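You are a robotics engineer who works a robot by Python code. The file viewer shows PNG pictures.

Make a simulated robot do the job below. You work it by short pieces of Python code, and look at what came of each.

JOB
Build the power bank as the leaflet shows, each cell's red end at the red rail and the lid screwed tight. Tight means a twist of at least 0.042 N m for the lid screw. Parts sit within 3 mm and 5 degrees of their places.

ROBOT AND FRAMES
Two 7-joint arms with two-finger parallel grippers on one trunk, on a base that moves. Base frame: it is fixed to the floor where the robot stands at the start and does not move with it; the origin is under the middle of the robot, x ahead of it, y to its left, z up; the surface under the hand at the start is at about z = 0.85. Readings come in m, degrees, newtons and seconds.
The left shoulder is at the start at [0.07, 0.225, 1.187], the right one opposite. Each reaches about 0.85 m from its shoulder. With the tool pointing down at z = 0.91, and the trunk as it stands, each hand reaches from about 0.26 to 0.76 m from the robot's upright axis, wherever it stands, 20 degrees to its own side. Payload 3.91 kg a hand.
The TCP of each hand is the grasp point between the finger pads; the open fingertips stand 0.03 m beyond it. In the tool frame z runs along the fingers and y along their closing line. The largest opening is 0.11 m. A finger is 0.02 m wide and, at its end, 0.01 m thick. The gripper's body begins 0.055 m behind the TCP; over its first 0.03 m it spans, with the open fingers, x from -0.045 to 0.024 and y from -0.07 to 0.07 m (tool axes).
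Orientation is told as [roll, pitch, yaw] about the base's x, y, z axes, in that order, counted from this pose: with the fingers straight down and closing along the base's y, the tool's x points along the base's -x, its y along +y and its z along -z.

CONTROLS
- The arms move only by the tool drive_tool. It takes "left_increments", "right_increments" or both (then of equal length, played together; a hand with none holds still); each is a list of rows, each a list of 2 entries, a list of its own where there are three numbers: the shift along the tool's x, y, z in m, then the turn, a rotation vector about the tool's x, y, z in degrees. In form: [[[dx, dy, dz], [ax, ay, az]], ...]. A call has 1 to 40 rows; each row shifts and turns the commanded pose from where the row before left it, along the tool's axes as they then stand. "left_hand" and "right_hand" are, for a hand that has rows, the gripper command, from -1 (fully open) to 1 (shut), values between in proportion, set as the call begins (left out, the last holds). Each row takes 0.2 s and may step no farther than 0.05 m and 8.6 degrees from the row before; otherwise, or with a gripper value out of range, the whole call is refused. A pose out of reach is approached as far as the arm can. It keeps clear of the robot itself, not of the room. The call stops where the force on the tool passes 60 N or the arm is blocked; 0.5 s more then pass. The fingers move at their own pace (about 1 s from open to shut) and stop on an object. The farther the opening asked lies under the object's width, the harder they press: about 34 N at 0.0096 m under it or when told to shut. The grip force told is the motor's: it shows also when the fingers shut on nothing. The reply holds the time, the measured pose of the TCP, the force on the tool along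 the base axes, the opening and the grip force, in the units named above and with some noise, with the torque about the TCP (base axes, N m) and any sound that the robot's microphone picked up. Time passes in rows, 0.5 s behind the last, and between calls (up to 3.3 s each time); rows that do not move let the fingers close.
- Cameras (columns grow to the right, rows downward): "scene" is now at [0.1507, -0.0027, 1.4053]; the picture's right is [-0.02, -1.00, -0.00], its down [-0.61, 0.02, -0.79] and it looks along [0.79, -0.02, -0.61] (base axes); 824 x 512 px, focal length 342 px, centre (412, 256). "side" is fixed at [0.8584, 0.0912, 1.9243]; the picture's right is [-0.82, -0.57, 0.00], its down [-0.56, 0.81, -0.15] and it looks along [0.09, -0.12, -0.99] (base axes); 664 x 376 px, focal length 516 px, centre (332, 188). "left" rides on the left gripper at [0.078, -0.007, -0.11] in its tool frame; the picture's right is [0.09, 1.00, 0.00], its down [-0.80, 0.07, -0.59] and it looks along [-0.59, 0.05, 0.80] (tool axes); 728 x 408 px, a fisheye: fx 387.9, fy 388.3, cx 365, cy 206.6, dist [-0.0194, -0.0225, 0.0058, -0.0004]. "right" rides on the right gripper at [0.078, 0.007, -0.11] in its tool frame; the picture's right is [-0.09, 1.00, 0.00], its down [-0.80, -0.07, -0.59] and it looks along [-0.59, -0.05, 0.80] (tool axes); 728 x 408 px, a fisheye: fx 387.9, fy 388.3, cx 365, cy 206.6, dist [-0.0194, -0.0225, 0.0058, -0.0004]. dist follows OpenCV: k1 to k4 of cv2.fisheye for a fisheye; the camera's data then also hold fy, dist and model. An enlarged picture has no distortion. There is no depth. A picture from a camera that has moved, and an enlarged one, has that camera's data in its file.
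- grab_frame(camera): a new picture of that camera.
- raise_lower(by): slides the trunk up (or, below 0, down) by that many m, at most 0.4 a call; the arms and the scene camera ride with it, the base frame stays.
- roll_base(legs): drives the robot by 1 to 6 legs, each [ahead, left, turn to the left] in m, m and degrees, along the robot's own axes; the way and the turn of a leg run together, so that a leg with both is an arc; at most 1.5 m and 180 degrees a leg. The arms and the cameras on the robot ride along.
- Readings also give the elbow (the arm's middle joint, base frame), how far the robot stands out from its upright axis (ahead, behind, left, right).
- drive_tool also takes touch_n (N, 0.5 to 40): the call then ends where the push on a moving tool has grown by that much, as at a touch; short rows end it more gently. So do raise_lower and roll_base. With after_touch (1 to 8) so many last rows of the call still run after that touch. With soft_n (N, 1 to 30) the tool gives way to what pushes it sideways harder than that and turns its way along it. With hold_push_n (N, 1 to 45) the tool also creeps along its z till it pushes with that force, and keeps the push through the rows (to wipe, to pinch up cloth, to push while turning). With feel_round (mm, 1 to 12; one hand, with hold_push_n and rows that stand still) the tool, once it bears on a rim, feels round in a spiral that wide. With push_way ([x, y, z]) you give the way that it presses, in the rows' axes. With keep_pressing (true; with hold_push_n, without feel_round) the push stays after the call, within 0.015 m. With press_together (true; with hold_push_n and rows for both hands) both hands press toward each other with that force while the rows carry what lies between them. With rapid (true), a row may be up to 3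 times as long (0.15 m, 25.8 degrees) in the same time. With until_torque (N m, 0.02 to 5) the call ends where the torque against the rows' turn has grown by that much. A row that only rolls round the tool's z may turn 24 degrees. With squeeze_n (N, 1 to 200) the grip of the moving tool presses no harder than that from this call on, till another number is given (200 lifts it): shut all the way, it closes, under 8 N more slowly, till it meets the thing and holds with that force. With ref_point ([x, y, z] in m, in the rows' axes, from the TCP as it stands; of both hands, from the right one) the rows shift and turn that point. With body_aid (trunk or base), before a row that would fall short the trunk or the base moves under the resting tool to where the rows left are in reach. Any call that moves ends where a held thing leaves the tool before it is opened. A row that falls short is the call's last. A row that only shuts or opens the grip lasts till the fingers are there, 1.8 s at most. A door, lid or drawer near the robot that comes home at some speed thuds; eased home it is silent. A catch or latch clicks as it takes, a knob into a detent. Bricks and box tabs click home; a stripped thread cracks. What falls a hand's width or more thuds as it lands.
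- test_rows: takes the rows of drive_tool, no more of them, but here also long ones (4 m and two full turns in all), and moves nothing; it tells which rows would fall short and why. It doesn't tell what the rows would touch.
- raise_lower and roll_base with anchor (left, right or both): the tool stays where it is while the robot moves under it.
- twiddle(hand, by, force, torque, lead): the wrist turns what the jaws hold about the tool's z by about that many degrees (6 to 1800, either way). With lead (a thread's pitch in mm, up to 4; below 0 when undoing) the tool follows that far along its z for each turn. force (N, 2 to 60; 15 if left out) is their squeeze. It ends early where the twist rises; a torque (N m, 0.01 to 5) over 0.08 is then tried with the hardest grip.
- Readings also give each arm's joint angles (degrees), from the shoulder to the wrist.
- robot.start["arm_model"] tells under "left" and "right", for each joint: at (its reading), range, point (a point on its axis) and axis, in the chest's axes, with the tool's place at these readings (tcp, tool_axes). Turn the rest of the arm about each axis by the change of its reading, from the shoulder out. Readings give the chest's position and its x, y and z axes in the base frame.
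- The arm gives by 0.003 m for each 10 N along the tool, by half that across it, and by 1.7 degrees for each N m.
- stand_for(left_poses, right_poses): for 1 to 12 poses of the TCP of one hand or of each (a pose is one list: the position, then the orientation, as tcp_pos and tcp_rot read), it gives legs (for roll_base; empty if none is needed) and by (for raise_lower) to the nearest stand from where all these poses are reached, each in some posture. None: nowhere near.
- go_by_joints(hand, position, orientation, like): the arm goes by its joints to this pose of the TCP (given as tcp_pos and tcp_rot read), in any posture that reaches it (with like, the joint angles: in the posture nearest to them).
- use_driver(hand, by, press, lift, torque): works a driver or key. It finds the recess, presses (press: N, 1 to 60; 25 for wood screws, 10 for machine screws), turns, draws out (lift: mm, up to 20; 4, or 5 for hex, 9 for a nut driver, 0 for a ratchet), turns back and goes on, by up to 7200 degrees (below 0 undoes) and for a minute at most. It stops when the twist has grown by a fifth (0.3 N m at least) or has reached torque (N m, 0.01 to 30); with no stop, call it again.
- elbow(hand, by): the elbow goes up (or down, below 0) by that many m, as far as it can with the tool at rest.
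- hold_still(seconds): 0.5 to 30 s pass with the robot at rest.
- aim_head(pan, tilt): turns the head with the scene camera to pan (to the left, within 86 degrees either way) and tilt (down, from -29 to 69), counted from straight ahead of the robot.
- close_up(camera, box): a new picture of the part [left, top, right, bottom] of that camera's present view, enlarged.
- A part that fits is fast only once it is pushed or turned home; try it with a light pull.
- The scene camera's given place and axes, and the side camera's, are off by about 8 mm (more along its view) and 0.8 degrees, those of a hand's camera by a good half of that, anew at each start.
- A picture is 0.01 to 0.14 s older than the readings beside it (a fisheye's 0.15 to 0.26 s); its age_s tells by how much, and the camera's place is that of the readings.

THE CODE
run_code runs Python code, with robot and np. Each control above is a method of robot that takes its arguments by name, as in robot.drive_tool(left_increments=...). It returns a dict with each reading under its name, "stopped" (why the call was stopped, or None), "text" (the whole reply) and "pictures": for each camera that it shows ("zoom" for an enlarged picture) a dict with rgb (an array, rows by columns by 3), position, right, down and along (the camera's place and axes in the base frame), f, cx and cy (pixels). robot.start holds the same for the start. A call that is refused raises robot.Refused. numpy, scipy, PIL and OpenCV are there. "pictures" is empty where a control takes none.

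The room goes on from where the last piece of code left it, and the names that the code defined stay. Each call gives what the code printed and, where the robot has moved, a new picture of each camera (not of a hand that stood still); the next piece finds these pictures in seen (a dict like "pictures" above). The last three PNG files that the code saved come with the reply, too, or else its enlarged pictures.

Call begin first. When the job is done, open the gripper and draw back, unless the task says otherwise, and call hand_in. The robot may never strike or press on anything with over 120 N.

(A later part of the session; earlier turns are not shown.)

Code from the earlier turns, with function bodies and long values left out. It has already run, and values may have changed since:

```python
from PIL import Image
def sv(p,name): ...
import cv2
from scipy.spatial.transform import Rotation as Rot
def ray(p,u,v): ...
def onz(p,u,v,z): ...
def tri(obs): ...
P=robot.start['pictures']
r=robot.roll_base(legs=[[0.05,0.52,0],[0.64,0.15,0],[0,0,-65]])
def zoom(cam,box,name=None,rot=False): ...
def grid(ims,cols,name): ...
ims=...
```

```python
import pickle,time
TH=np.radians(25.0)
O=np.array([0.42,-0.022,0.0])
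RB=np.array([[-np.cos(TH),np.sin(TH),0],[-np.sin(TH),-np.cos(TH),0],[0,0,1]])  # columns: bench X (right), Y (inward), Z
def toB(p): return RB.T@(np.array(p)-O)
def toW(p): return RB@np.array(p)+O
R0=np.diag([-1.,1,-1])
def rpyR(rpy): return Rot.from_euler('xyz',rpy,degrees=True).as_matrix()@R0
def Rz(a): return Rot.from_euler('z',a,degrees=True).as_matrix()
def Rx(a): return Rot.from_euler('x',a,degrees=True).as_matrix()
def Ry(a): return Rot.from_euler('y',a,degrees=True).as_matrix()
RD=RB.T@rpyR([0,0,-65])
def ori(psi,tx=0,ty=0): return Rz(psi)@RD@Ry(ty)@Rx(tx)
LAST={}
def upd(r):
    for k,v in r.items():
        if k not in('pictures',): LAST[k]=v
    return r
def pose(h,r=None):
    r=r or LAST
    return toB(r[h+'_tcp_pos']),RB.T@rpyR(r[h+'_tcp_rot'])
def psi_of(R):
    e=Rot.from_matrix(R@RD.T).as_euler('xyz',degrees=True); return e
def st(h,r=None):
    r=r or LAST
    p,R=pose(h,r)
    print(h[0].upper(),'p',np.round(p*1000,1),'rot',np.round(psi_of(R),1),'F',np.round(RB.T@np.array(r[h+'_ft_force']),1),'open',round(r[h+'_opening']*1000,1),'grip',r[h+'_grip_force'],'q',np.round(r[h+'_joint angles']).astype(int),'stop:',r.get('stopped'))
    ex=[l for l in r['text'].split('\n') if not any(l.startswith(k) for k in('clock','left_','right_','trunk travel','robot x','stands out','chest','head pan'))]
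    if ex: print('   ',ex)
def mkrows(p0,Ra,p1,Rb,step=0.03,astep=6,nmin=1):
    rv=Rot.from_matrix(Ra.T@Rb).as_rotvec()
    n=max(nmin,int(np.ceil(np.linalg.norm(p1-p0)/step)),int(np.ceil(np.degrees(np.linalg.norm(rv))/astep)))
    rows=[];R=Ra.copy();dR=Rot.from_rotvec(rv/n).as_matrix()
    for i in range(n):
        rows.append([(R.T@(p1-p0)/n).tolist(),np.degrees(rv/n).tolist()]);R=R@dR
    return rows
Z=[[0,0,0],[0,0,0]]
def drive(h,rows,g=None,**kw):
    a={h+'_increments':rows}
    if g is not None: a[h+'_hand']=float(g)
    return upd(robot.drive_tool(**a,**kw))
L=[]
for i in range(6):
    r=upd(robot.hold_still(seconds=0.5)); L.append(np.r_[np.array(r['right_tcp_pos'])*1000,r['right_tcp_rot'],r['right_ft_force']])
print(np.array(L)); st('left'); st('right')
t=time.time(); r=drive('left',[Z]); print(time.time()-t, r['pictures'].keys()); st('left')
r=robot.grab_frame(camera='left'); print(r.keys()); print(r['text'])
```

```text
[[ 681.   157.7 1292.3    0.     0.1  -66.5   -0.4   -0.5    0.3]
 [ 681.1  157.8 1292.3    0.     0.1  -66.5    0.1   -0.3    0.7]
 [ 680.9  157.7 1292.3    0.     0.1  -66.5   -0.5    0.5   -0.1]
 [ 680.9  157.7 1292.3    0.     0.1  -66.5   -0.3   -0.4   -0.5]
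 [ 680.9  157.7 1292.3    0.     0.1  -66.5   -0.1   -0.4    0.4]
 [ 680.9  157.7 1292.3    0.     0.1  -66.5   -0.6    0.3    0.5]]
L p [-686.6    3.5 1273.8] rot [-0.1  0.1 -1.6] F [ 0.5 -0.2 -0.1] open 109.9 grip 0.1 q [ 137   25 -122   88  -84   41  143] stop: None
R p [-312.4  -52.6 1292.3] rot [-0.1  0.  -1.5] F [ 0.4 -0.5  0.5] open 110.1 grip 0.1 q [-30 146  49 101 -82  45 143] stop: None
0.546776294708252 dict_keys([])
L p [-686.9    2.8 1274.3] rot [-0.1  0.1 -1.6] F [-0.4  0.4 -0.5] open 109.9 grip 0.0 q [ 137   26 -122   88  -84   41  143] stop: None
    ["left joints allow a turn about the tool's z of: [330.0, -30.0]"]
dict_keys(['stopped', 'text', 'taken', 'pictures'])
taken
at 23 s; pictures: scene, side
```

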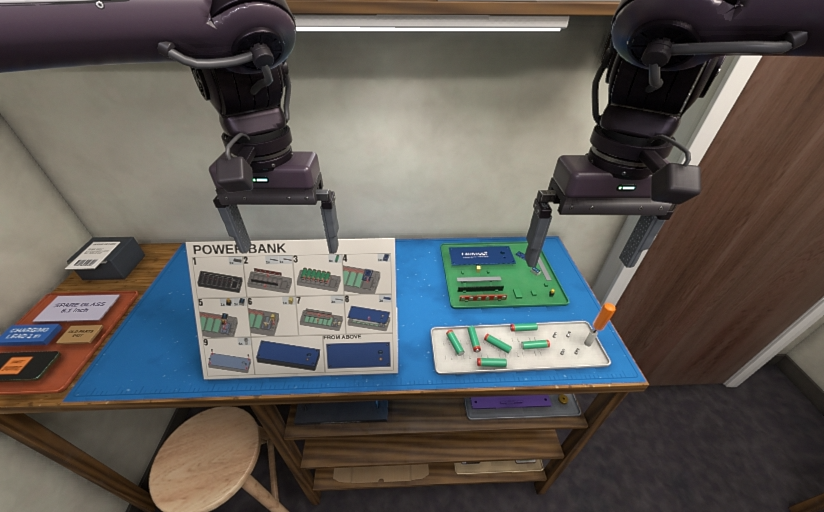

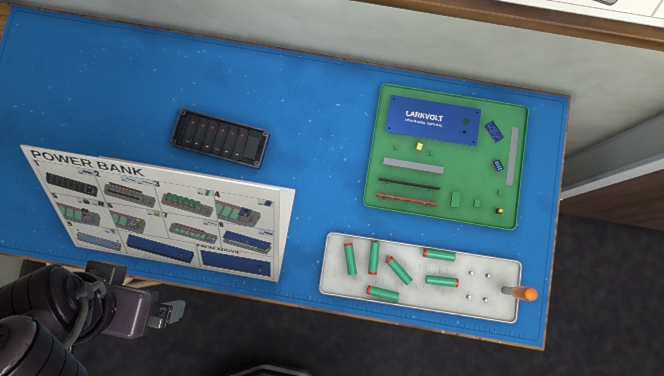

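```python
def goto(h,p,R=None,g=None,step=0.03,astep=6,tol=0.0004,it=2,verbose=True,**kw):
    p=np.array(p,float)
    for k in range(it):
        p0,Ra=pose(h)
        Rb=Ra if R is None else R
        if R is None: R=Ra
        ang=np.degrees(np.linalg.norm(Rot.from_matrix(Ra.T@Rb).as_rotvec()))
        if k>0 and np.linalg.norm(p-p0)<tol and ang<0.25: break
        rows=mkrows(p0,Ra,p,Rb,step,astep)
        while rows:
            r=drive(h,rows[:38]+([Z] if len(rows)<=38 else []),g,**kw); rows=rows[38:]
            if r['stopped']: break
        if r['stopped']: break
    if verbose or r['stopped']: st(h)
    return r
def proj(p,X):
    # X bench frame -> pixel
    d=toW(X)-np.array(p['position']); c=np.array([d@p['right'],d@p['down'],d@p['along']])
    if p.get('model')=='fisheye':
        K=np.array([[p['f'],0,p['cx']],[0,p['fy'],p['cy']],[0,0,1]])
        return cv2.fisheye.projectPoints(c.reshape(1,1,3),np.zeros(3),np.zeros(3),K,np.array(p['dist'],float))[0][0,0]
    return np.array([p['cx']+p['f']*c[0]/c[2],p['cy']+p['f']*c[1]/c[2]])
goto('left',[-0.71,0.0,1.11],ori(0),it=1)
goto('left',[-0.71,0.0,1.11],ori(0),it=1)
goto('left',[-0.71,0.0,1.11],ori(0),it=1)
p=robot.grab_frame(camera='left')['pictures']['left']
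print({a:b for a,b in zoom('left',[300,150,420,270]).items() if a!='rgb'})
```

```text
L p [-709.9    0.8 1110.5] rot [ 0.   0.2 -0.1] F [-0.  -0.8 -0.2] open 109.9 grip 0.1 q [ 122   32 -128   99  -67   23  153] stop: None
    ["left joints allow a turn about the tool's z of: [330.0, -20.0]"]
L p [-709.3   -0.9 1110.1] rot [-0.1 -0.3 -0.1] F [ 0.4 -0.4 -1. ] open 109.9 grip 0.0 q [ 121   34 -126   98  -68   22  153] stop: None
    ["left joints allow a turn about the tool's z of: [330.0, -20.0]"]
L p [-709.9    1.8 1110. ] rot [ 0.2 -0.   0.3] F [ 0.7 -0.6 -0.4] open 109.9 grip 0.0 q [ 121   33 -126   98  -68   22  153] stop: None
    ["left joints allow a turn about the tool's z of: [330.0, -20.0]"]
{'position': array([1.0233, 0.3459, 1.2194]), 'right': array([ 0.8638,  0.5037, -0.0004]), 'down': array([ 0.4044, -0.6932,  0.5966]), 'along': array([ 0.3002, -0.5156, -0.8026]), 'f': 2311.3, 'cx': 394.4, 'cy': 342.7, 'age_s': 0.225}
at 27 s; pictures: scene, left, side, 044_zoom.png
```

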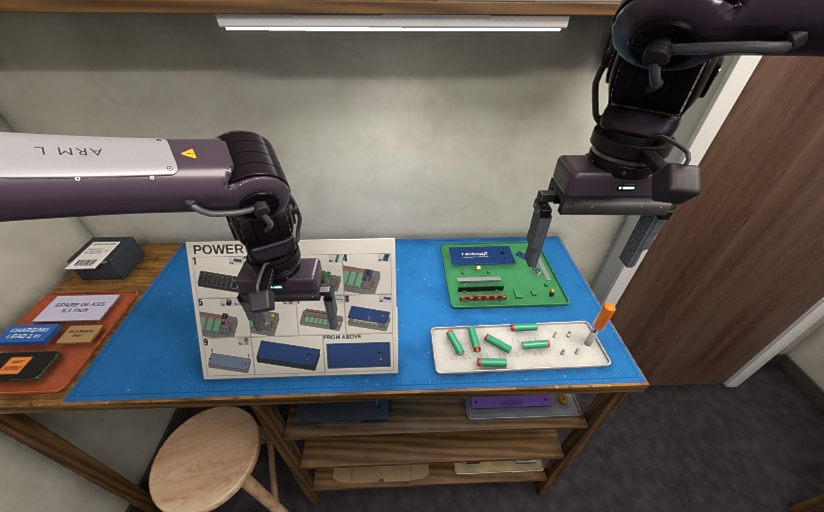

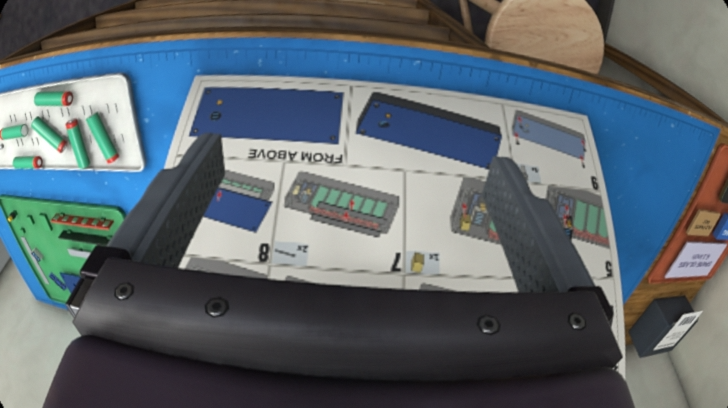

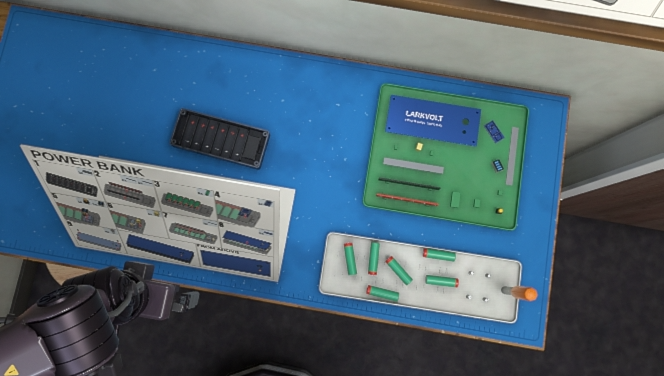

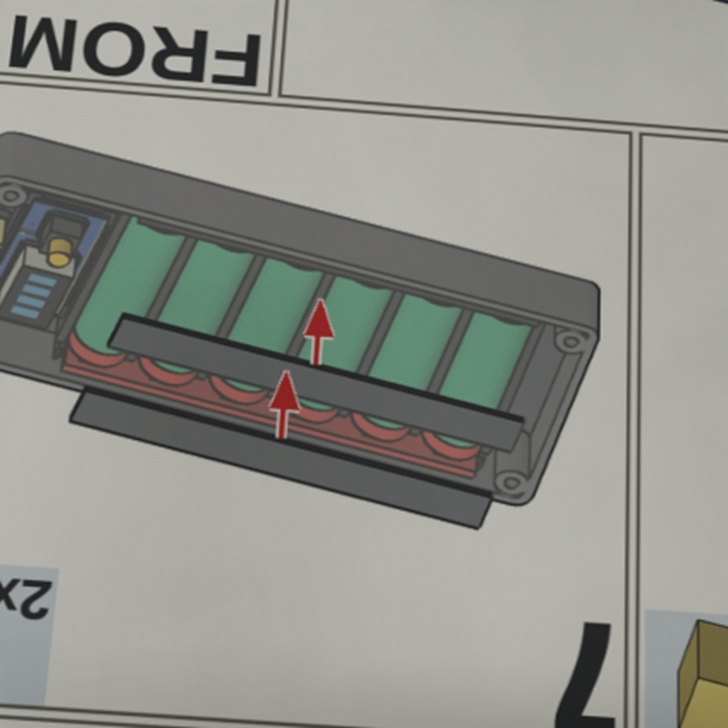

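```python
for i in range(4): upd(robot.hold_still(seconds=0.5)); st('left')
LF={}
LF['7']=zoom('left',[282,140,404,262]); LF['7w']=zoom('left',[260,140,430,290])
goto('left',[-0.62,0.0,1.11],ori(0),it=1)
for i in range(3): upd(robot.hold_still(seconds=0.5)); st('left')
p=robot.grab_frame(camera='left')['pictures']['left']; sv(p,'a0.png')
LF['8']=zoom('left',[295,140,417,262]);LF['8w']=zoom('left',[275,140,440,290]); LF['top']=zoom('left',[275,60,445,180])
goto('left',[-0.86,0.0,1.11],ori(0),it=1);upd(robot.hold_still(seconds=0.5))
p=robot.grab_frame(camera='left')['pictures']['left']; sv(p,'a1.png')
LF['6']=zoom('left',[265,140,385,260]);LF['5']=zoom('left',[375,150,495,270])
grid([LF[k]['rgb'][::-1,::-1] for k in('7','8','5','6')],2,'a2.png')
```

```text
L p [-709.8    1.3 1109.6] rot [0.3 0.1 0.3] F [ 0.1 -0.3 -0.7] open 109.9 grip 0.0 q [ 121   33 -126   98  -68   22  153] stop: None
L p [-709.9    0.7 1109. ] rot [0.3 0.  0.3] F [0.  0.1 0.7] open 109.9 grip 0.1 q [ 121   33 -126   98  -68   22  153] stop: None
L p [-709.9    0.7 1109. ] rot [0.3 0.  0.3] F [-0.5 -0.5  0.5] open 109.9 grip 0.1 q [ 121   33 -126   98  -68   22  153] stop: None
L p [-709.9    0.7 1109. ] rot [0.3 0.  0.3] F [ 0.2 -0.4 -0.2] open 109.9 grip 0.0 q [ 121   33 -126   98  -68   22  153] stop: None
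L p [-621.6   -1.  1111.1] rot [ 0.1  0.1 -0.1] F [-0.4 -0.1 -0.7] open 109.9 grip 0.0 q [ 117   21 -120   94  -69   24  162] stop: None
    ["left joints allow a turn about the tool's z of: [350.0, -10.0]"]
L p [-621.1   -1.  1111.1] rot [ 0.1  0.1 -0.1] F [-0.3 -0.5 -0.8] open 109.9 grip 0.1 q [ 117   21 -120   94  -69   24  162] stop: None
L p [-621.2   -0.9 1111.2] rot [ 0.1  0.1 -0.1] F [ 0.   0.  -1.3] open 109.9 grip 0.0 q [ 117   21 -120   94  -69   24  162] stop: None
L p [-621.3   -0.9 1111.2] rot [ 0.1  0.1 -0.1] F [ 0.6 -0.4  0.3] open 109.9 grip 0.1 q [ 117   21 -120   94  -69   24  162] stop: None
L p [-859.5   -1.1 1109.7] rot [ 0.1  0.1 -0.1] F [-0.2  0.3 -0.9] open 109.9 grip 0.1 q [ 127   50 -136   96  -72   21  131] stop: None
    ["left joints allow a turn about the tool's z of: [300.0, -40.0]"]
at 35 s; pictures: scene, left, side, a0.png, a1.png, a2.png
```

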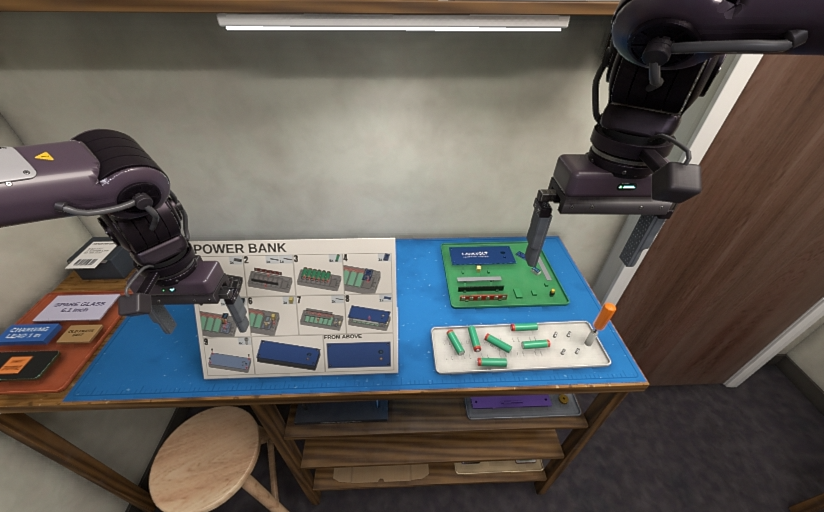

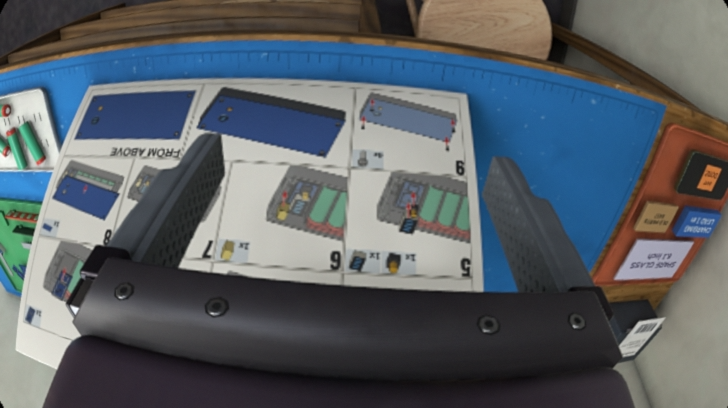

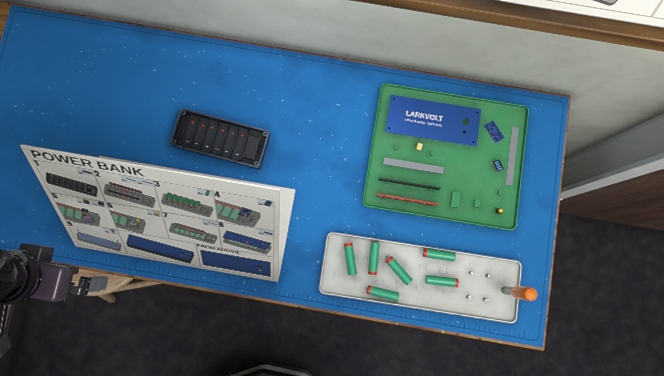

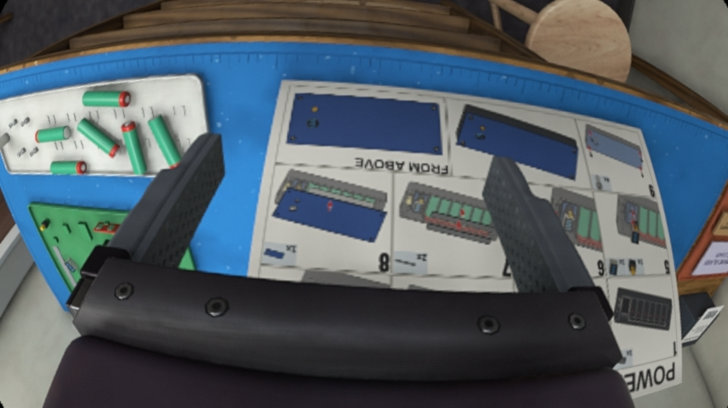

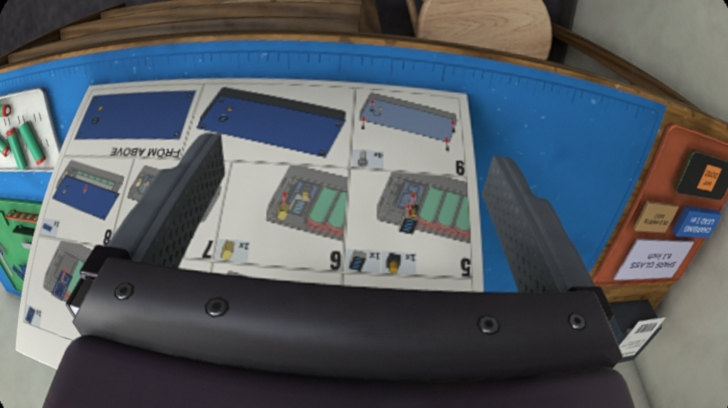

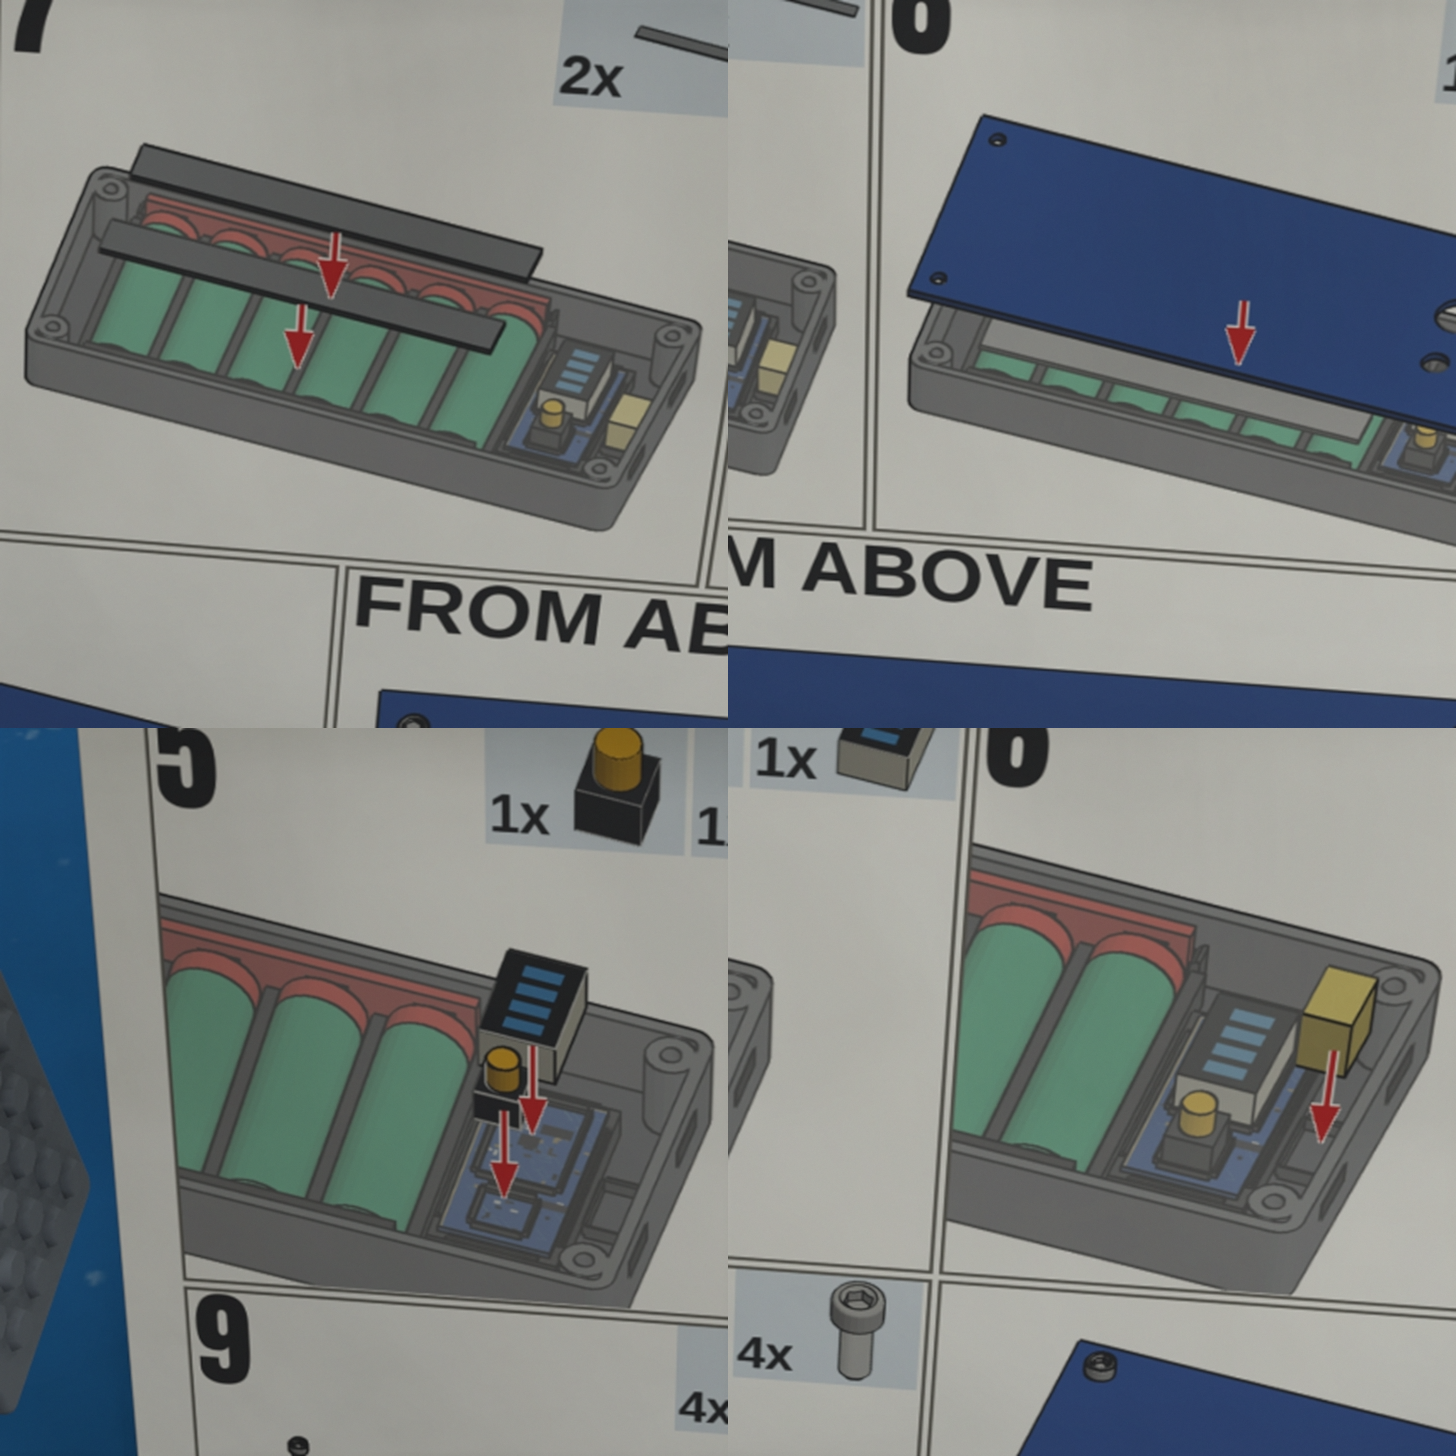

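```python
pickle.dump(LF,open('LF.pkl','wb'))
_st=st
def st(h,r=None):
    r=r or LAST
    p,R=pose(h,r)
    print(h[0].upper(),'p',np.round(p*1000,1),'rot',np.round(psi_of(R),1),'F',np.round(RB.T@np.array(r[h+'_ft_force']),1),'open',round(r[h+'_opening']*1000,1),'grip',r[h+'_grip_force'],'q',np.round(r[h+'_joint angles']).astype(int),*(['STOP:',r.get('stopped')] if r.get('stopped') else []))
    ex=[l for l in r['text'].split('\n') if not any(l.startswith(k) for k in('clock','left_','right_','trunk travel','robot x','stands out','chest','head pan','left joints allow','right joints allow'))]
    if ex: print('   ',ex)
def base():
    x,y,hd=LAST['robot x, y, heading']; b=toB([x,y,0]); return b[0],b[1],hd+65
def base_to(X,Y,hd=0,**kw):
    x,y,h0=base(); d=Rz(-h0)@np.array([X-x,Y-y,0])
    r=upd(robot.roll_base(legs=[[float(d[1]),float(-d[0]),float(hd-h0)]],**kw)); print('base',np.round(base(),3),r['stopped'],'chest z',r['chest position'][2]); return r
goto('left',[-0.88,-0.28,1.2],ori(0),it=1)
goto('right',[-0.30,-0.12,1.25],ori(0),it=1)
base_to(-0.45,-0.33)
upd(robot.raise_lower(by=-0.12)); st('left'); st('right'); print(LAST['text'])
robot.aim_head(pan=-10,tilt=48)
```

```text
L p [-867.8 -123.5 1150.9] rot [-0.4 -0.1  0.1] F [ 0.4 -1.   0.5] open 109.9 grip 0.0 q [ 154   69 -147  123  -84   19  136]
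    ['left hand out of reach, approached as far as the arm can: row 5 (row 5: joint 3, 5 at its end (1 is at the shoulder); short by 0.012 m and 0.0 degrees)']
R p [-297.1 -120.1 1248.9] rot [ 0.1  0.1 -0.3] F [-0.1 -0.9 -0.3] open 110.1 grip 0.1 q [-23 135  44 121 -75  40 152]
base [-0.453 -0.329 -0.3  ] None chest z 1.3369
L p [-787.1   50.9 1033.5] rot [-0.3 -0.1  1.3] F [-0.4 -1.5  0. ] open 109.9 grip 0.1 q [ 154   68 -147  123  -84   19  136]
R p [-219.9   69.2 1128.8] rot [0.  0.1 1. ] F [ 1.3 -0.2 -0.5] open 110.1 grip 0.0 q [-23 136  44 121 -75  41 152]
clock: 42.3
left_tcp_pos: [1.1549, 0.2645, 1.0335]
left_tcp_rot: [-0.1, 0.3, -63.7]
left_ft_force: [-0.3, 1.5, 0.0]
left_wrist_torque: [0.01, 0.0, 0.01]
left_opening: 0.1099
left_grip_force: 0.1
left_joint angles: [154.2, 68.5, -147.1, 123.0, -83.7, 19.2, 136.4]
left_elbow: [1.2024, 0.5497, 1.317]
right_tcp_pos: [0.6485, 0.0082, 1.1288]
right_tcp_rot: [0.1, 0.0, -64.0]
right_ft_force: [-1.3, -0.4, -0.5]
right_wrist_torque: [0.02, 0.01, 0.02]
right_opening: 0.1101
right_grip_force: 0.0
right_joint angles: [-22.7, 135.7, 43.9, 120.7, -75.0, 40.7, 151.6]
right_elbow: [0.3764, 0.1341, 1.4206]
trunk travel left (down, up): [-0.713, 0.227]
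robot x, y, heading: [0.6912, 0.4674, -65.3]
stands out: [0.45, 0.265, 0.579, 0.501]
chest position: [0.6915, 0.4642, 1.2178]
chest axes: [[0.4174, -0.9087, -0.0028], [0.9087, 0.4174, -0.0005], [0.0016, -0.0023, 1.0]]
head pan, tilt: [0.1, 40.0]
at 43 s; pictures: scene, right, left, side
```

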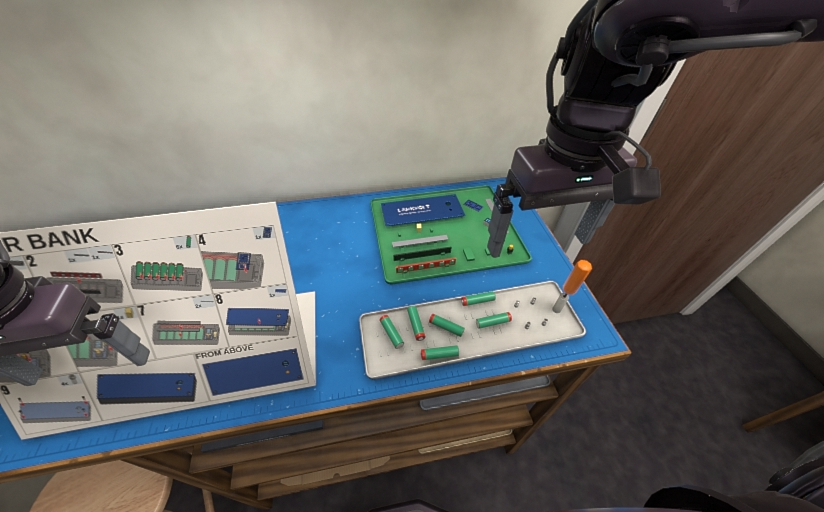

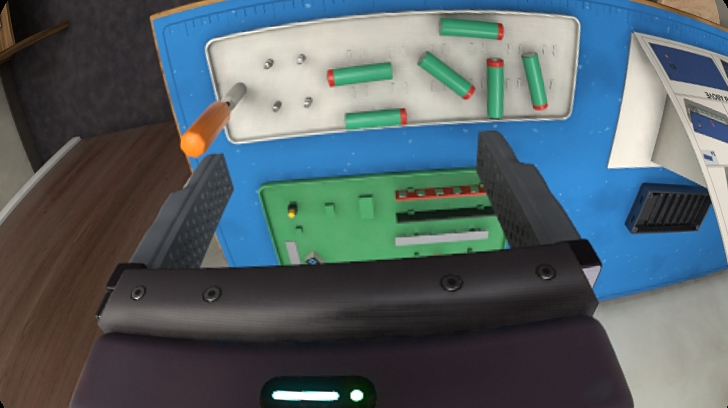

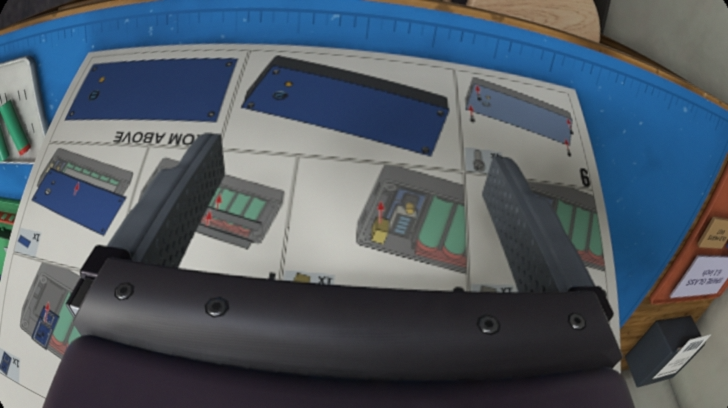

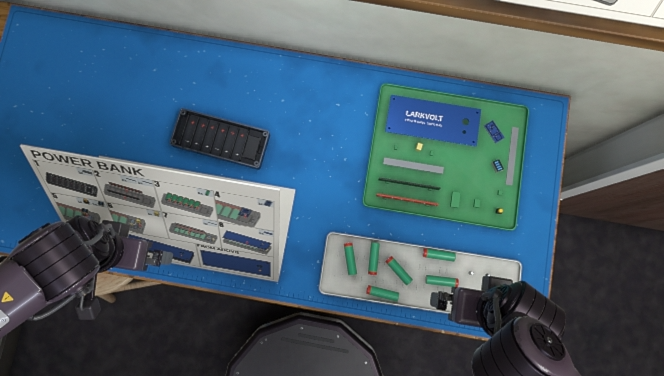

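```python
class Halt(Exception): pass
def bad(r): return bool(r['stopped']) or 'out of reach' in r['text']
def test(h,p,R):
    p0,Ra=pose(h); rows=mkrows(p0,Ra,np.array(p,float),R,0.05,8)
    t=robot.test_rows(**{h+'_increments':rows[:40]}); return t['text']
AM=robot.start['arm_model']
def fk(h,q):
    m=AM[h]; R=np.eye(3);t=np.zeros(3);pts=[];axs=[]
    for i in range(7):
        a=np.array(m['axis'][i]);a=a/np.linalg.norm(a);c=np.array(m['point'][i])
        pts.append(R@c+t);axs.append(R@a)
        Ri=Rot.from_rotvec(a*np.radians(q[i]-m['at'][i])).as_matrix()
        t=R@(c-Ri@c)+t;R=R@Ri
    return R@np.array(m['tcp'])+t,R@np.array(m['tool_axes']).T,np.array(pts),np.array(axs)
def chest():
    return toB(LAST['chest position']),RB.T@np.array(LAST['chest axes']).T
cp,cR=chest(); print(cp,cR)
for h in('left','right'):
    p,R,pts,_=fk(h,LAST[h+'_joint angles']); print(cp+cR@p,pose(h)[0]); print(np.array([cp+cR@x for x in pts]))
print(test('left',[-0.79,0.03,1.12],ori(0)))
print(test('left',[-1.0,-0.15,1.12],ori(50)))
```

```text
[-0.4515 -0.3259  1.2178] [[ 0.0057 -1.     -0.0005]
 [ 1.      0.0057  0.0028]
 [-0.0028 -0.0005  1.    ]]
[-0.7882  0.0471  1.0349] [-0.7871  0.0509  1.0335]
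[[-0.6065 -0.2599  1.2179]
 [-0.6765 -0.2595  1.2179]
 [-0.7602 -0.2447  1.2476]
 [-0.9513 -0.1907  1.3186]
 [-0.7714  0.0301  1.2957]
 [-0.7886  0.0474  1.2248]
 [-0.7885  0.0473  1.1699]]
[-0.2196  0.0643  1.1318] [-0.2199  0.0692  1.1288]
[[-0.2965 -0.2617  1.2182]
 [-0.2265 -0.2621  1.2182]
 [-0.1636 -0.2376  1.2778]
 [-0.0265 -0.1636  1.42  ]
 [-0.2417  0.0196  1.3785]
 [-0.2192  0.0633  1.3218]
 [-0.2193  0.0636  1.2668]]
left hand would fall short: row 1, 2 (row 1: joint 3, 5 at its end (1 is at the shoulder); short by 0.043 m and 1.0 degrees; another posture of the arm reaches the last pose; with body_aid the robot looks for a place from which the rows are in reach)
left hand would fall short: row 1, 2, 3, 4, 5, 6, 7 (row 1: joint 3, 5 at its end (1 is at the shoulder); short by 0.043 m and 7.0 degrees; another posture of the arm reaches the last pose; with body_aid the robot looks for a place from which the rows are in reach)
at 43 s; pictures: scene, side
```

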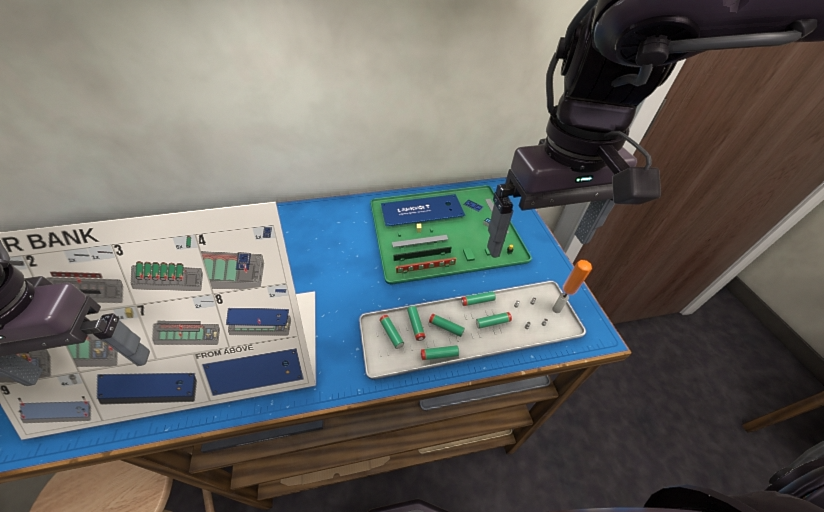

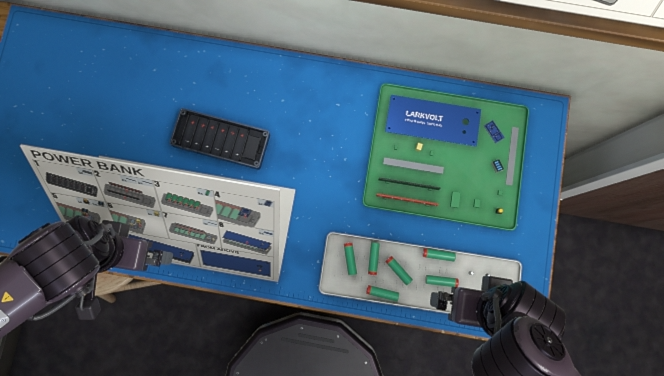

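```python
from scipy.optimize import least_squares
def ik(h,p,R,q0,w=0.002):
    rg=np.array(AM[h]['range']); mid=rg.mean(1); half=(rg[:,1]-rg[:,0])/2
    def f(q):
        pp,RR,_,_=fk(h,q)
        return np.r_[(pp-p)*10,Rot.from_matrix(R.T@RR).as_rotvec()*2,w*10*((q-mid)/half)**3]
    s=least_squares(f,np.clip(q0,rg[:,0]+1,rg[:,1]-1),bounds=(rg[:,0],rg[:,1]),x_scale=50)
    pp,RR,pts,_=fk(h,s.x)
    return s.x,np.linalg.norm(pp-p),np.min(np.minimum(s.x-rg[:,0],rg[:,1]-s.x)),pts
def iks(h,p,R,n=12):
    rg=np.array(AM[h]['range']);out=[]
    rs=np.random.RandomState(0)
    for i in range(n):
        q,e,m,pts=ik(h,p,R,rs.uniform(rg[:,0],rg[:,1]))
        if e<0.002 and not any(np.abs(q-o[0]).max()<8 for o in out): out.append((q,m,pts[3]))
    return out
base_to(-0.45,-0.60)
RC=np.array([[0,-1,0],[1,0,0],[0,0,1.]]) # chest axes in bench
for o in iks('left',np.array([0.08,0.36,-0.52]),RC.T@ori(0)): print('L',np.round(o[0]),round(o[1]),o[2])
for tgt,psi in [([0.62,0.04,-0.30],0),([0.62,0.04,-0.30],90),([0.68,-0.2,-0.30],90),([0.42,-0.15,-0.30],0)]:
    print(tgt,psi)
    for o in iks('right',np.array(tgt),RC.T@ori(psi)): print('R',np.round(o[0]),round(o[1]),o[2])
```

```text
base [-0.449 -0.601 -0.2  ] None chest z 1.2177
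L [148.  88. 125. 122.  -3. -30.  93.] 22 [ 0.0721  0.5257 -0.0101]
L [ 67.   3. 147. 120.  48. -46. 153.] 0 [ 0.334   0.2518 -0.1315]
L [-58.  -2.  37. 119. -55. -53.  26.] 8 [-0.1816  0.2263 -0.1715]
L [ -8.  92. -79. 122.  -4. -30.  92.] 22 [ 0.0676  0.5258 -0.0103]
[0.62, 0.04, -0.3] 0
R [ 64. -19.  -6.  27. -54. -94.  73.] 4 [ 0.3287 -0.1265 -0.1059]
[0.62, 0.04, -0.3] 90
R [  95.  -23. -147.   28.  -57.   53.   65.] 0 [ 0.3374 -0.0975  0.0102]
R [ 64. -19.  -6.  26. -54. -93. -17.] 4 [ 0.3292 -0.1267 -0.1047]
[0.68, -0.2, -0.3] 90
R [ 64.   2.   5.  30. -50. -95. -44.] 20 [ 0.343  -0.2351 -0.1139]
[0.42, -0.15, -0.3] 0
at 46 s; pictures: scene, right, left, side
```

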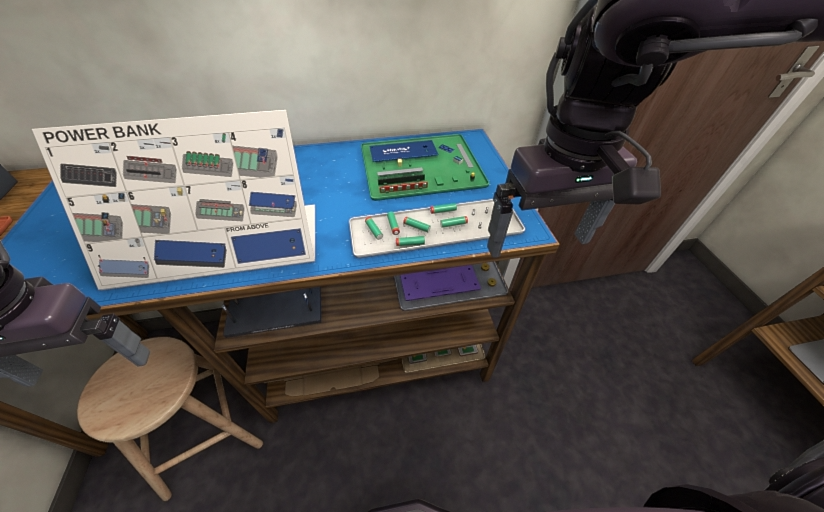

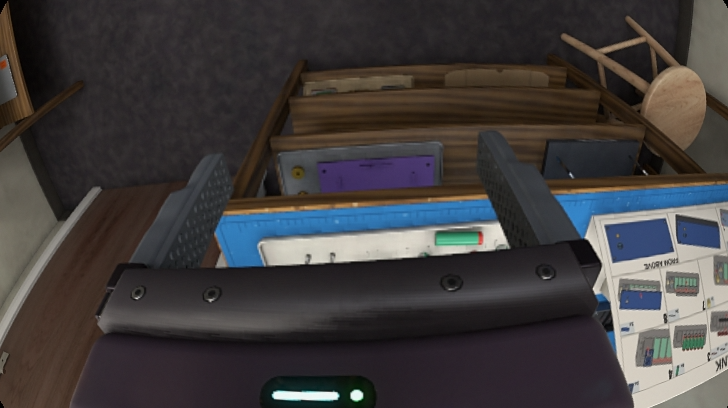

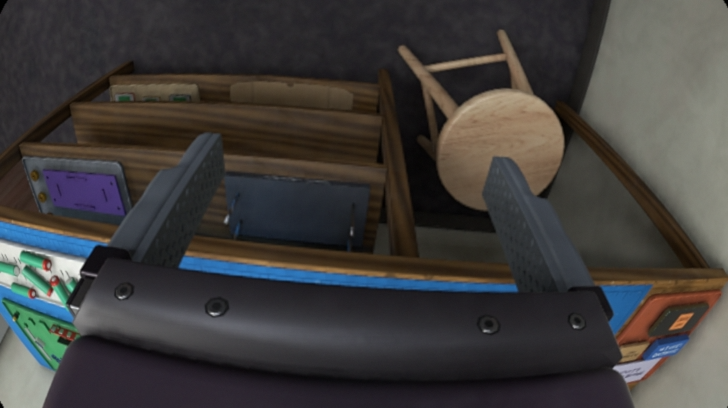

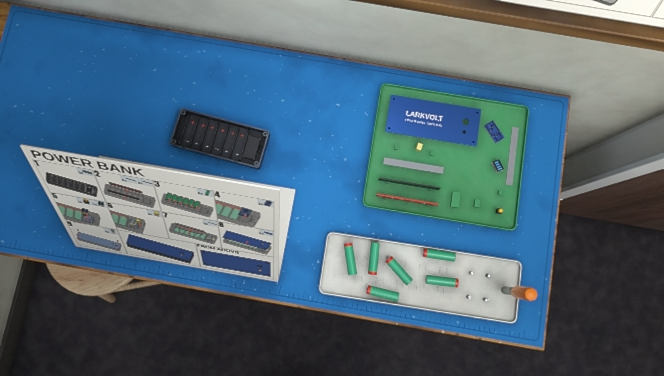

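```python
def iks(h,p,R,n=16):
    rg=np.array(AM[h]['range']);out=[]
    rs=np.random.RandomState(0)
    for i in range(n):
        q,e,m,pts=ik(h,p,R,rs.uniform(rg[:,0],rg[:,1]),w=0.0005)
        if e<0.002 and np.degrees(np.linalg.norm(Rot.from_matrix(R.T@fk(h,q)[1]).as_rotvec()))<0.5 and not any(np.abs(q-o[0]).max()<8 for o in out): out.append((q,m,pts[3]))
    return out
for tgt,psi in [([0.62,0.0,-0.30],0),([0.62,0.0,-0.30],90),([0.68,-0.2,-0.30],90),([0.42,-0.15,-0.30],0),([0.6,-0.2,-0.35],0),([0.6,-0.2,-0.2],0)]:
    print(tgt,psi)
    for o in iks('right',np.array(tgt),RC.T@ori(psi)): print('R',np.round(o[0]),round(o[1]),o[2])
for o in iks('left',np.array([0.05,0.42,-0.70]),RC.T@ori(0)): print('L',np.round(o[0]),round(o[1]),o[2])
```

```text
[0.62, 0.0, -0.3] 0
R [  48.  -17.  -18.   53.   12. -104.   13.] 6 [ 0.2922 -0.1327 -0.1739]
R [ 90. -23. 135.  16.  75.  43. -89.] 0 [ 0.3469 -0.1206 -0.0129]
[0.62, 0.0, -0.3] 90
R [  98.  -16. -141.   35.  -60.   46.   61.] 6 [ 0.3496 -0.1307  0.026 ]
R [  48.  -17.  -16.   53.    7. -104.  -74.] 6 [ 0.2917 -0.133  -0.1747]
[0.68, -0.2, -0.3] 90
R [ 64.   2.   5.  30. -50. -95. -44.] 20 [ 0.343  -0.235  -0.1139]
[0.42, -0.15, -0.3] 0
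[0.6, -0.2, -0.35] 0
R [  34.    0.   -9.   71.   20. -106.  -12.] 9 [ 0.2519 -0.2242 -0.2351]
R [ 100.  -23.  134.   63.   57.   26. -134.] 0 [ 0.3449 -0.1208  0.0376]
[0.6, -0.2, -0.2] 0
R [ 116.   19. -129.   66.  -72.   34.  134.] 12 [ 0.33   -0.3103  0.1142]
R [ 120.  -22.  140.   69.   64.   39. -134.] 1 [ 0.3169 -0.1247  0.131 ]
L [157. 120. 122.  76.  -5. -13.  76.] 13 [ 0.0103  0.4759 -0.1564]
L [-42.   9.  28.  74. -30. -34.   2.] 24 [-0.1172  0.2824 -0.2319]
L [-13.  62. -74.  76.  -1. -13.  83.] 53 [ 0.0356  0.481  -0.1551]
L [  13.  -18.  108.   76.   11.  -54. -117.] 5 [ 0.1238  0.1499 -0.2847]
at 46 s; pictures: none, as the robot has not moved
```

```python
def ikfast(h,p,R,q0,fix=None,n=30):
    q=np.array(q0,float); free=[i for i in range(7) if i!=fix]
    for k in range(n):
        pp,RR,pts,ax=fk(h,q)
        e=np.r_[p-pp,Rot.from_matrix(R@RR.T).as_rotvec()*0.3]
        if np.linalg.norm(e)<1e-4: return q,True,pts
        J=np.vstack([np.cross(ax,pp-pts).T,ax.T*0.3])[:,free]
        dq=J.T@np.linalg.solve(J@J.T+1e-5*np.eye(6),e)
        dq*=min(1,0.4/np.abs(dq).max()); q[free]+=np.degrees(dq)
    return q,False,pts
def best(h,p,R,fam):
    rg=np.array(AM[h]['range']); bb=(-99,None,None)
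    if fam=='up': q=np.array([116,19,-129,66,-72,34,100.]); vals=np.arange(-147,-95,5)
    elif fam=='flip': q=np.array([-23,136,44,121,-75,41,100.]); vals=np.arange(25,90,6)
    else: q=np.array([34,0,-9,71,20,-100,-12.]); vals=np.arange(-40,41,8)
    for v in vals:
        q0=q.copy();q0[2]=v
        qq,ok,pts=ikfast(h,p,R,q0,fix=2)
        if ok:
            m=np.min(np.minimum(qq-rg[:,0],rg[:,1]-qq)[:6])
            if m>bb[0]: bb=(m,qq,pts[3])
    return bb
for dz in(-0.22,-0.30,-0.38):
  for fam in('up','down'):
    print('dz',dz,fam,' cols y=0.05,-0.1,-0.25,-0.4')
    for x in(0.38,0.46,0.54,0.62,0.68,0.73):
        print(x,[int(best('right',np.array([x,y,dz]),RC.T@ori(45),fam)[0]) for y in(0.05,-0.1,-0.25,-0.4)])
```

```text
dz -0.22 up  cols y=0.05,-0.1,-0.25,-0.4
0.38 [23, 21, 10, -2]
0.46 [20, 20, 14, 5]
0.54 [14, 19, 15, 10]
0.62 [-99, 15, 12, 8]
0.68 [-99, -99, -99, -99]
0.73 [-99, -99, -99, -99]
dz -0.22 down  cols y=0.05,-0.1,-0.25,-0.4
0.38 [-18, -23, -24, -22]
0.46 [-13, -18, -20, -17]
0.54 [-5, -12, -13, -10]
0.62 [0, -2, -4, 0]
0.68 [-99, 10, 5, 12]
0.73 [-99, -99, -99, -99]
dz -0.3 up  cols y=0.05,-0.1,-0.25,-0.4
0.38 [22, 21, 15, 6]
0.46 [19, 20, 17, 13]
0.54 [13, 20, 18, 15]
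0.62 [-99, 16, 16, 14]
0.68 [-99, -99, -99, -99]
0.73 [-99, -99, -99, -99]
dz -0.3 down  cols y=0.05,-0.1,-0.25,-0.4
0.38 [-6, -9, -10, -9]
0.46 [-2, -6, -8, -5]
0.54 [4, -1, -3, 0]
0.62 [2, 6, 4, 8]
0.68 [-99, 12, 16, 21]
0.73 [-99, -99, -99, -99]
dz -0.38 up  cols y=0.05,-0.1,-0.25,-0.4
0.38 [21, 23, 20, 18]
0.46 [19, 23, 21, 20]
0.54 [12, 22, 21, 20]
0.62 [-99, 20, 20, 18]
0.68 [-99, -99, -99, -99]
0.73 [-99, -99, -99, -99]
dz -0.38 down  cols y=0.05,-0.1,-0.25,-0.4
0.38 [5, 3, 4, 4]
0.46 [8, 5, 4, 6]
0.54 [5, 9, 8, 10]
0.62 [-99, 14, 16, 20]
0.68 [-99, -99, -99, -99]
0.73 [-99, -99, -99, -99]
at 46 s; pictures: none, as the robot has not moved
```

```python
def inchest(p,R,b,cz):
    Rc=Rz(b[2])@RC; return Rc.T@(np.array(p)-np.array([b[0],b[1],cz])),Rc.T@R
pts_={'case':[-0.5,0.30],'case0':[-0.65,0.33],'lid':[-0.28,0.43],'board':[-0.16,0.42],'rail':[-0.33,0.25],'btn':[-0.11,0.26],'cellL':[-0.42,0.11],'cellF':[-0.33,0.04],'drv':[-0.08,0.1]}
for b,cz in [((-0.45,-0.31,0),1.2),((-0.45,-0.31,20),1.22),((-0.50,-0.31,30),1.25),((-0.45,-0.31,30),1.25),((-0.45,-0.31,30),1.3),((-0.45,-0.31,45),1.3)]:
    print(b,cz)
    s=''
    for k,v in pts_.items():
        p,R=inchest(v+[0.90],ori(45),b,cz); m,q,e=best('right',p,R,'up'); s+=f"{k}:{int(m)}"+(f"(q4 {int(q[3])},q7 {int(q[6])}) " if q is not None else ' ')
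    print('  ',s)
```

```text
(-0.45, -0.31, 0) 1.2
   case:-99 case0:-99 lid:-99 board:-99 rail:20(q4 75,q7 105) btn:15(q4 70,q7 75) cellL:25(q4 104,q7 134) cellF:17(q4 126,q7 133) drv:10(q4 109,q7 80) 
(-0.45, -0.31, 20) 1.22
   case:20(q4 66,q7 116) case0:-99 lid:5(q4 23,q7 78) board:5(q4 26,q7 67) rail:17(q4 95,q7 108) btn:10(q4 86,q7 72) cellL:20(q4 120,q7 140) cellF:4(q4 139,q7 134) drv:6(q4 117,q7 72) 
(-0.5, -0.31, 30) 1.25
   case:20(q4 82,q7 114) case0:19(q4 46,q7 114) lid:17(q4 39,q7 71) board:15(q4 25,q7 54) rail:15(q4 101,q7 98) btn:12(q4 82,q7 60) cellL:15(q4 128,q7 129) cellF:1(q4 142,q7 113) drv:21(q4 112,q7 62) 
(-0.45, -0.31, 30) 1.25
   case:20(q4 76,q7 118) case0:10(q4 24,q7 113) lid:17(q4 41,q7 77) board:16(q4 38,q7 63) rail:16(q4 101,q7 106) btn:11(q4 88,q7 68) cellL:18(q4 125,q7 138) cellF:2(q4 141,q7 129) drv:23(q4 119,q7 69) 
(-0.45, -0.31, 30) 1.3
   case:23(q4 71,q7 115) case0:-99 lid:20(q4 32,q7 74) board:21(q4 29,q7 62) rail:22(q4 96,q7 104) btn:21(q4 85,q7 69) cellL:21(q4 119,q7 133) cellF:8(q4 135,q7 122) drv:29(q4 114,q7 70) 
(-0.45, -0.31, 45) 1.3
   case:22(q4 86,q7 116) case0:22(q4 53,q7 118) lid:23(q4 52,q7 77) board:24(q4 45,q7 64) rail:21(q4 105,q7 99) btn:35(q4 91,q7 74) cellL:15(q4 128,q7 129) cellF:3(q4 140,q7 106) drv:24(q4 115,q7 87)
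at 46 s; pictures: none, as the robot has not moved
```

```python
upd(robot.raise_lower(by=0.08))
base_to(-0.45,-0.75)
def rpy_of(Rb): return Rot.from_matrix(RB@Rb@R0.T).as_euler('xyz',degrees=True)
cp,cR=chest()
pc=np.array([0.48,-0.18,-0.2]); Rc=RC.T@ori(10)
m,q,e=best('right',pc,Rc,'up'); print(m,q,e)
try:
    r=upd(robot.go_by_joints(hand='right',position=toW(cp+cR@pc).tolist(),orientation=rpy_of(ori(10)).tolist(),like=q.tolist())); st('right')
except robot.Refused as ex: print(ex)
```

```text
base [-0.447 -0.751  0.   ] None chest z 1.297
15.3718413382787 [ 125.9685   33.8815 -127.      103.2599  -68.6282   25.2331  144.4416] [ 0.2804 -0.3787  0.1432]
R p [-268.2 -268.7 1096.7] rot [-0.1  0.2 10. ] F [-0.4 -0.4 -0.1] open 110.1 grip 0.0 q [ 124   37 -122  104  -73   23  144]
at 55 s; pictures: scene, right, left, side
```

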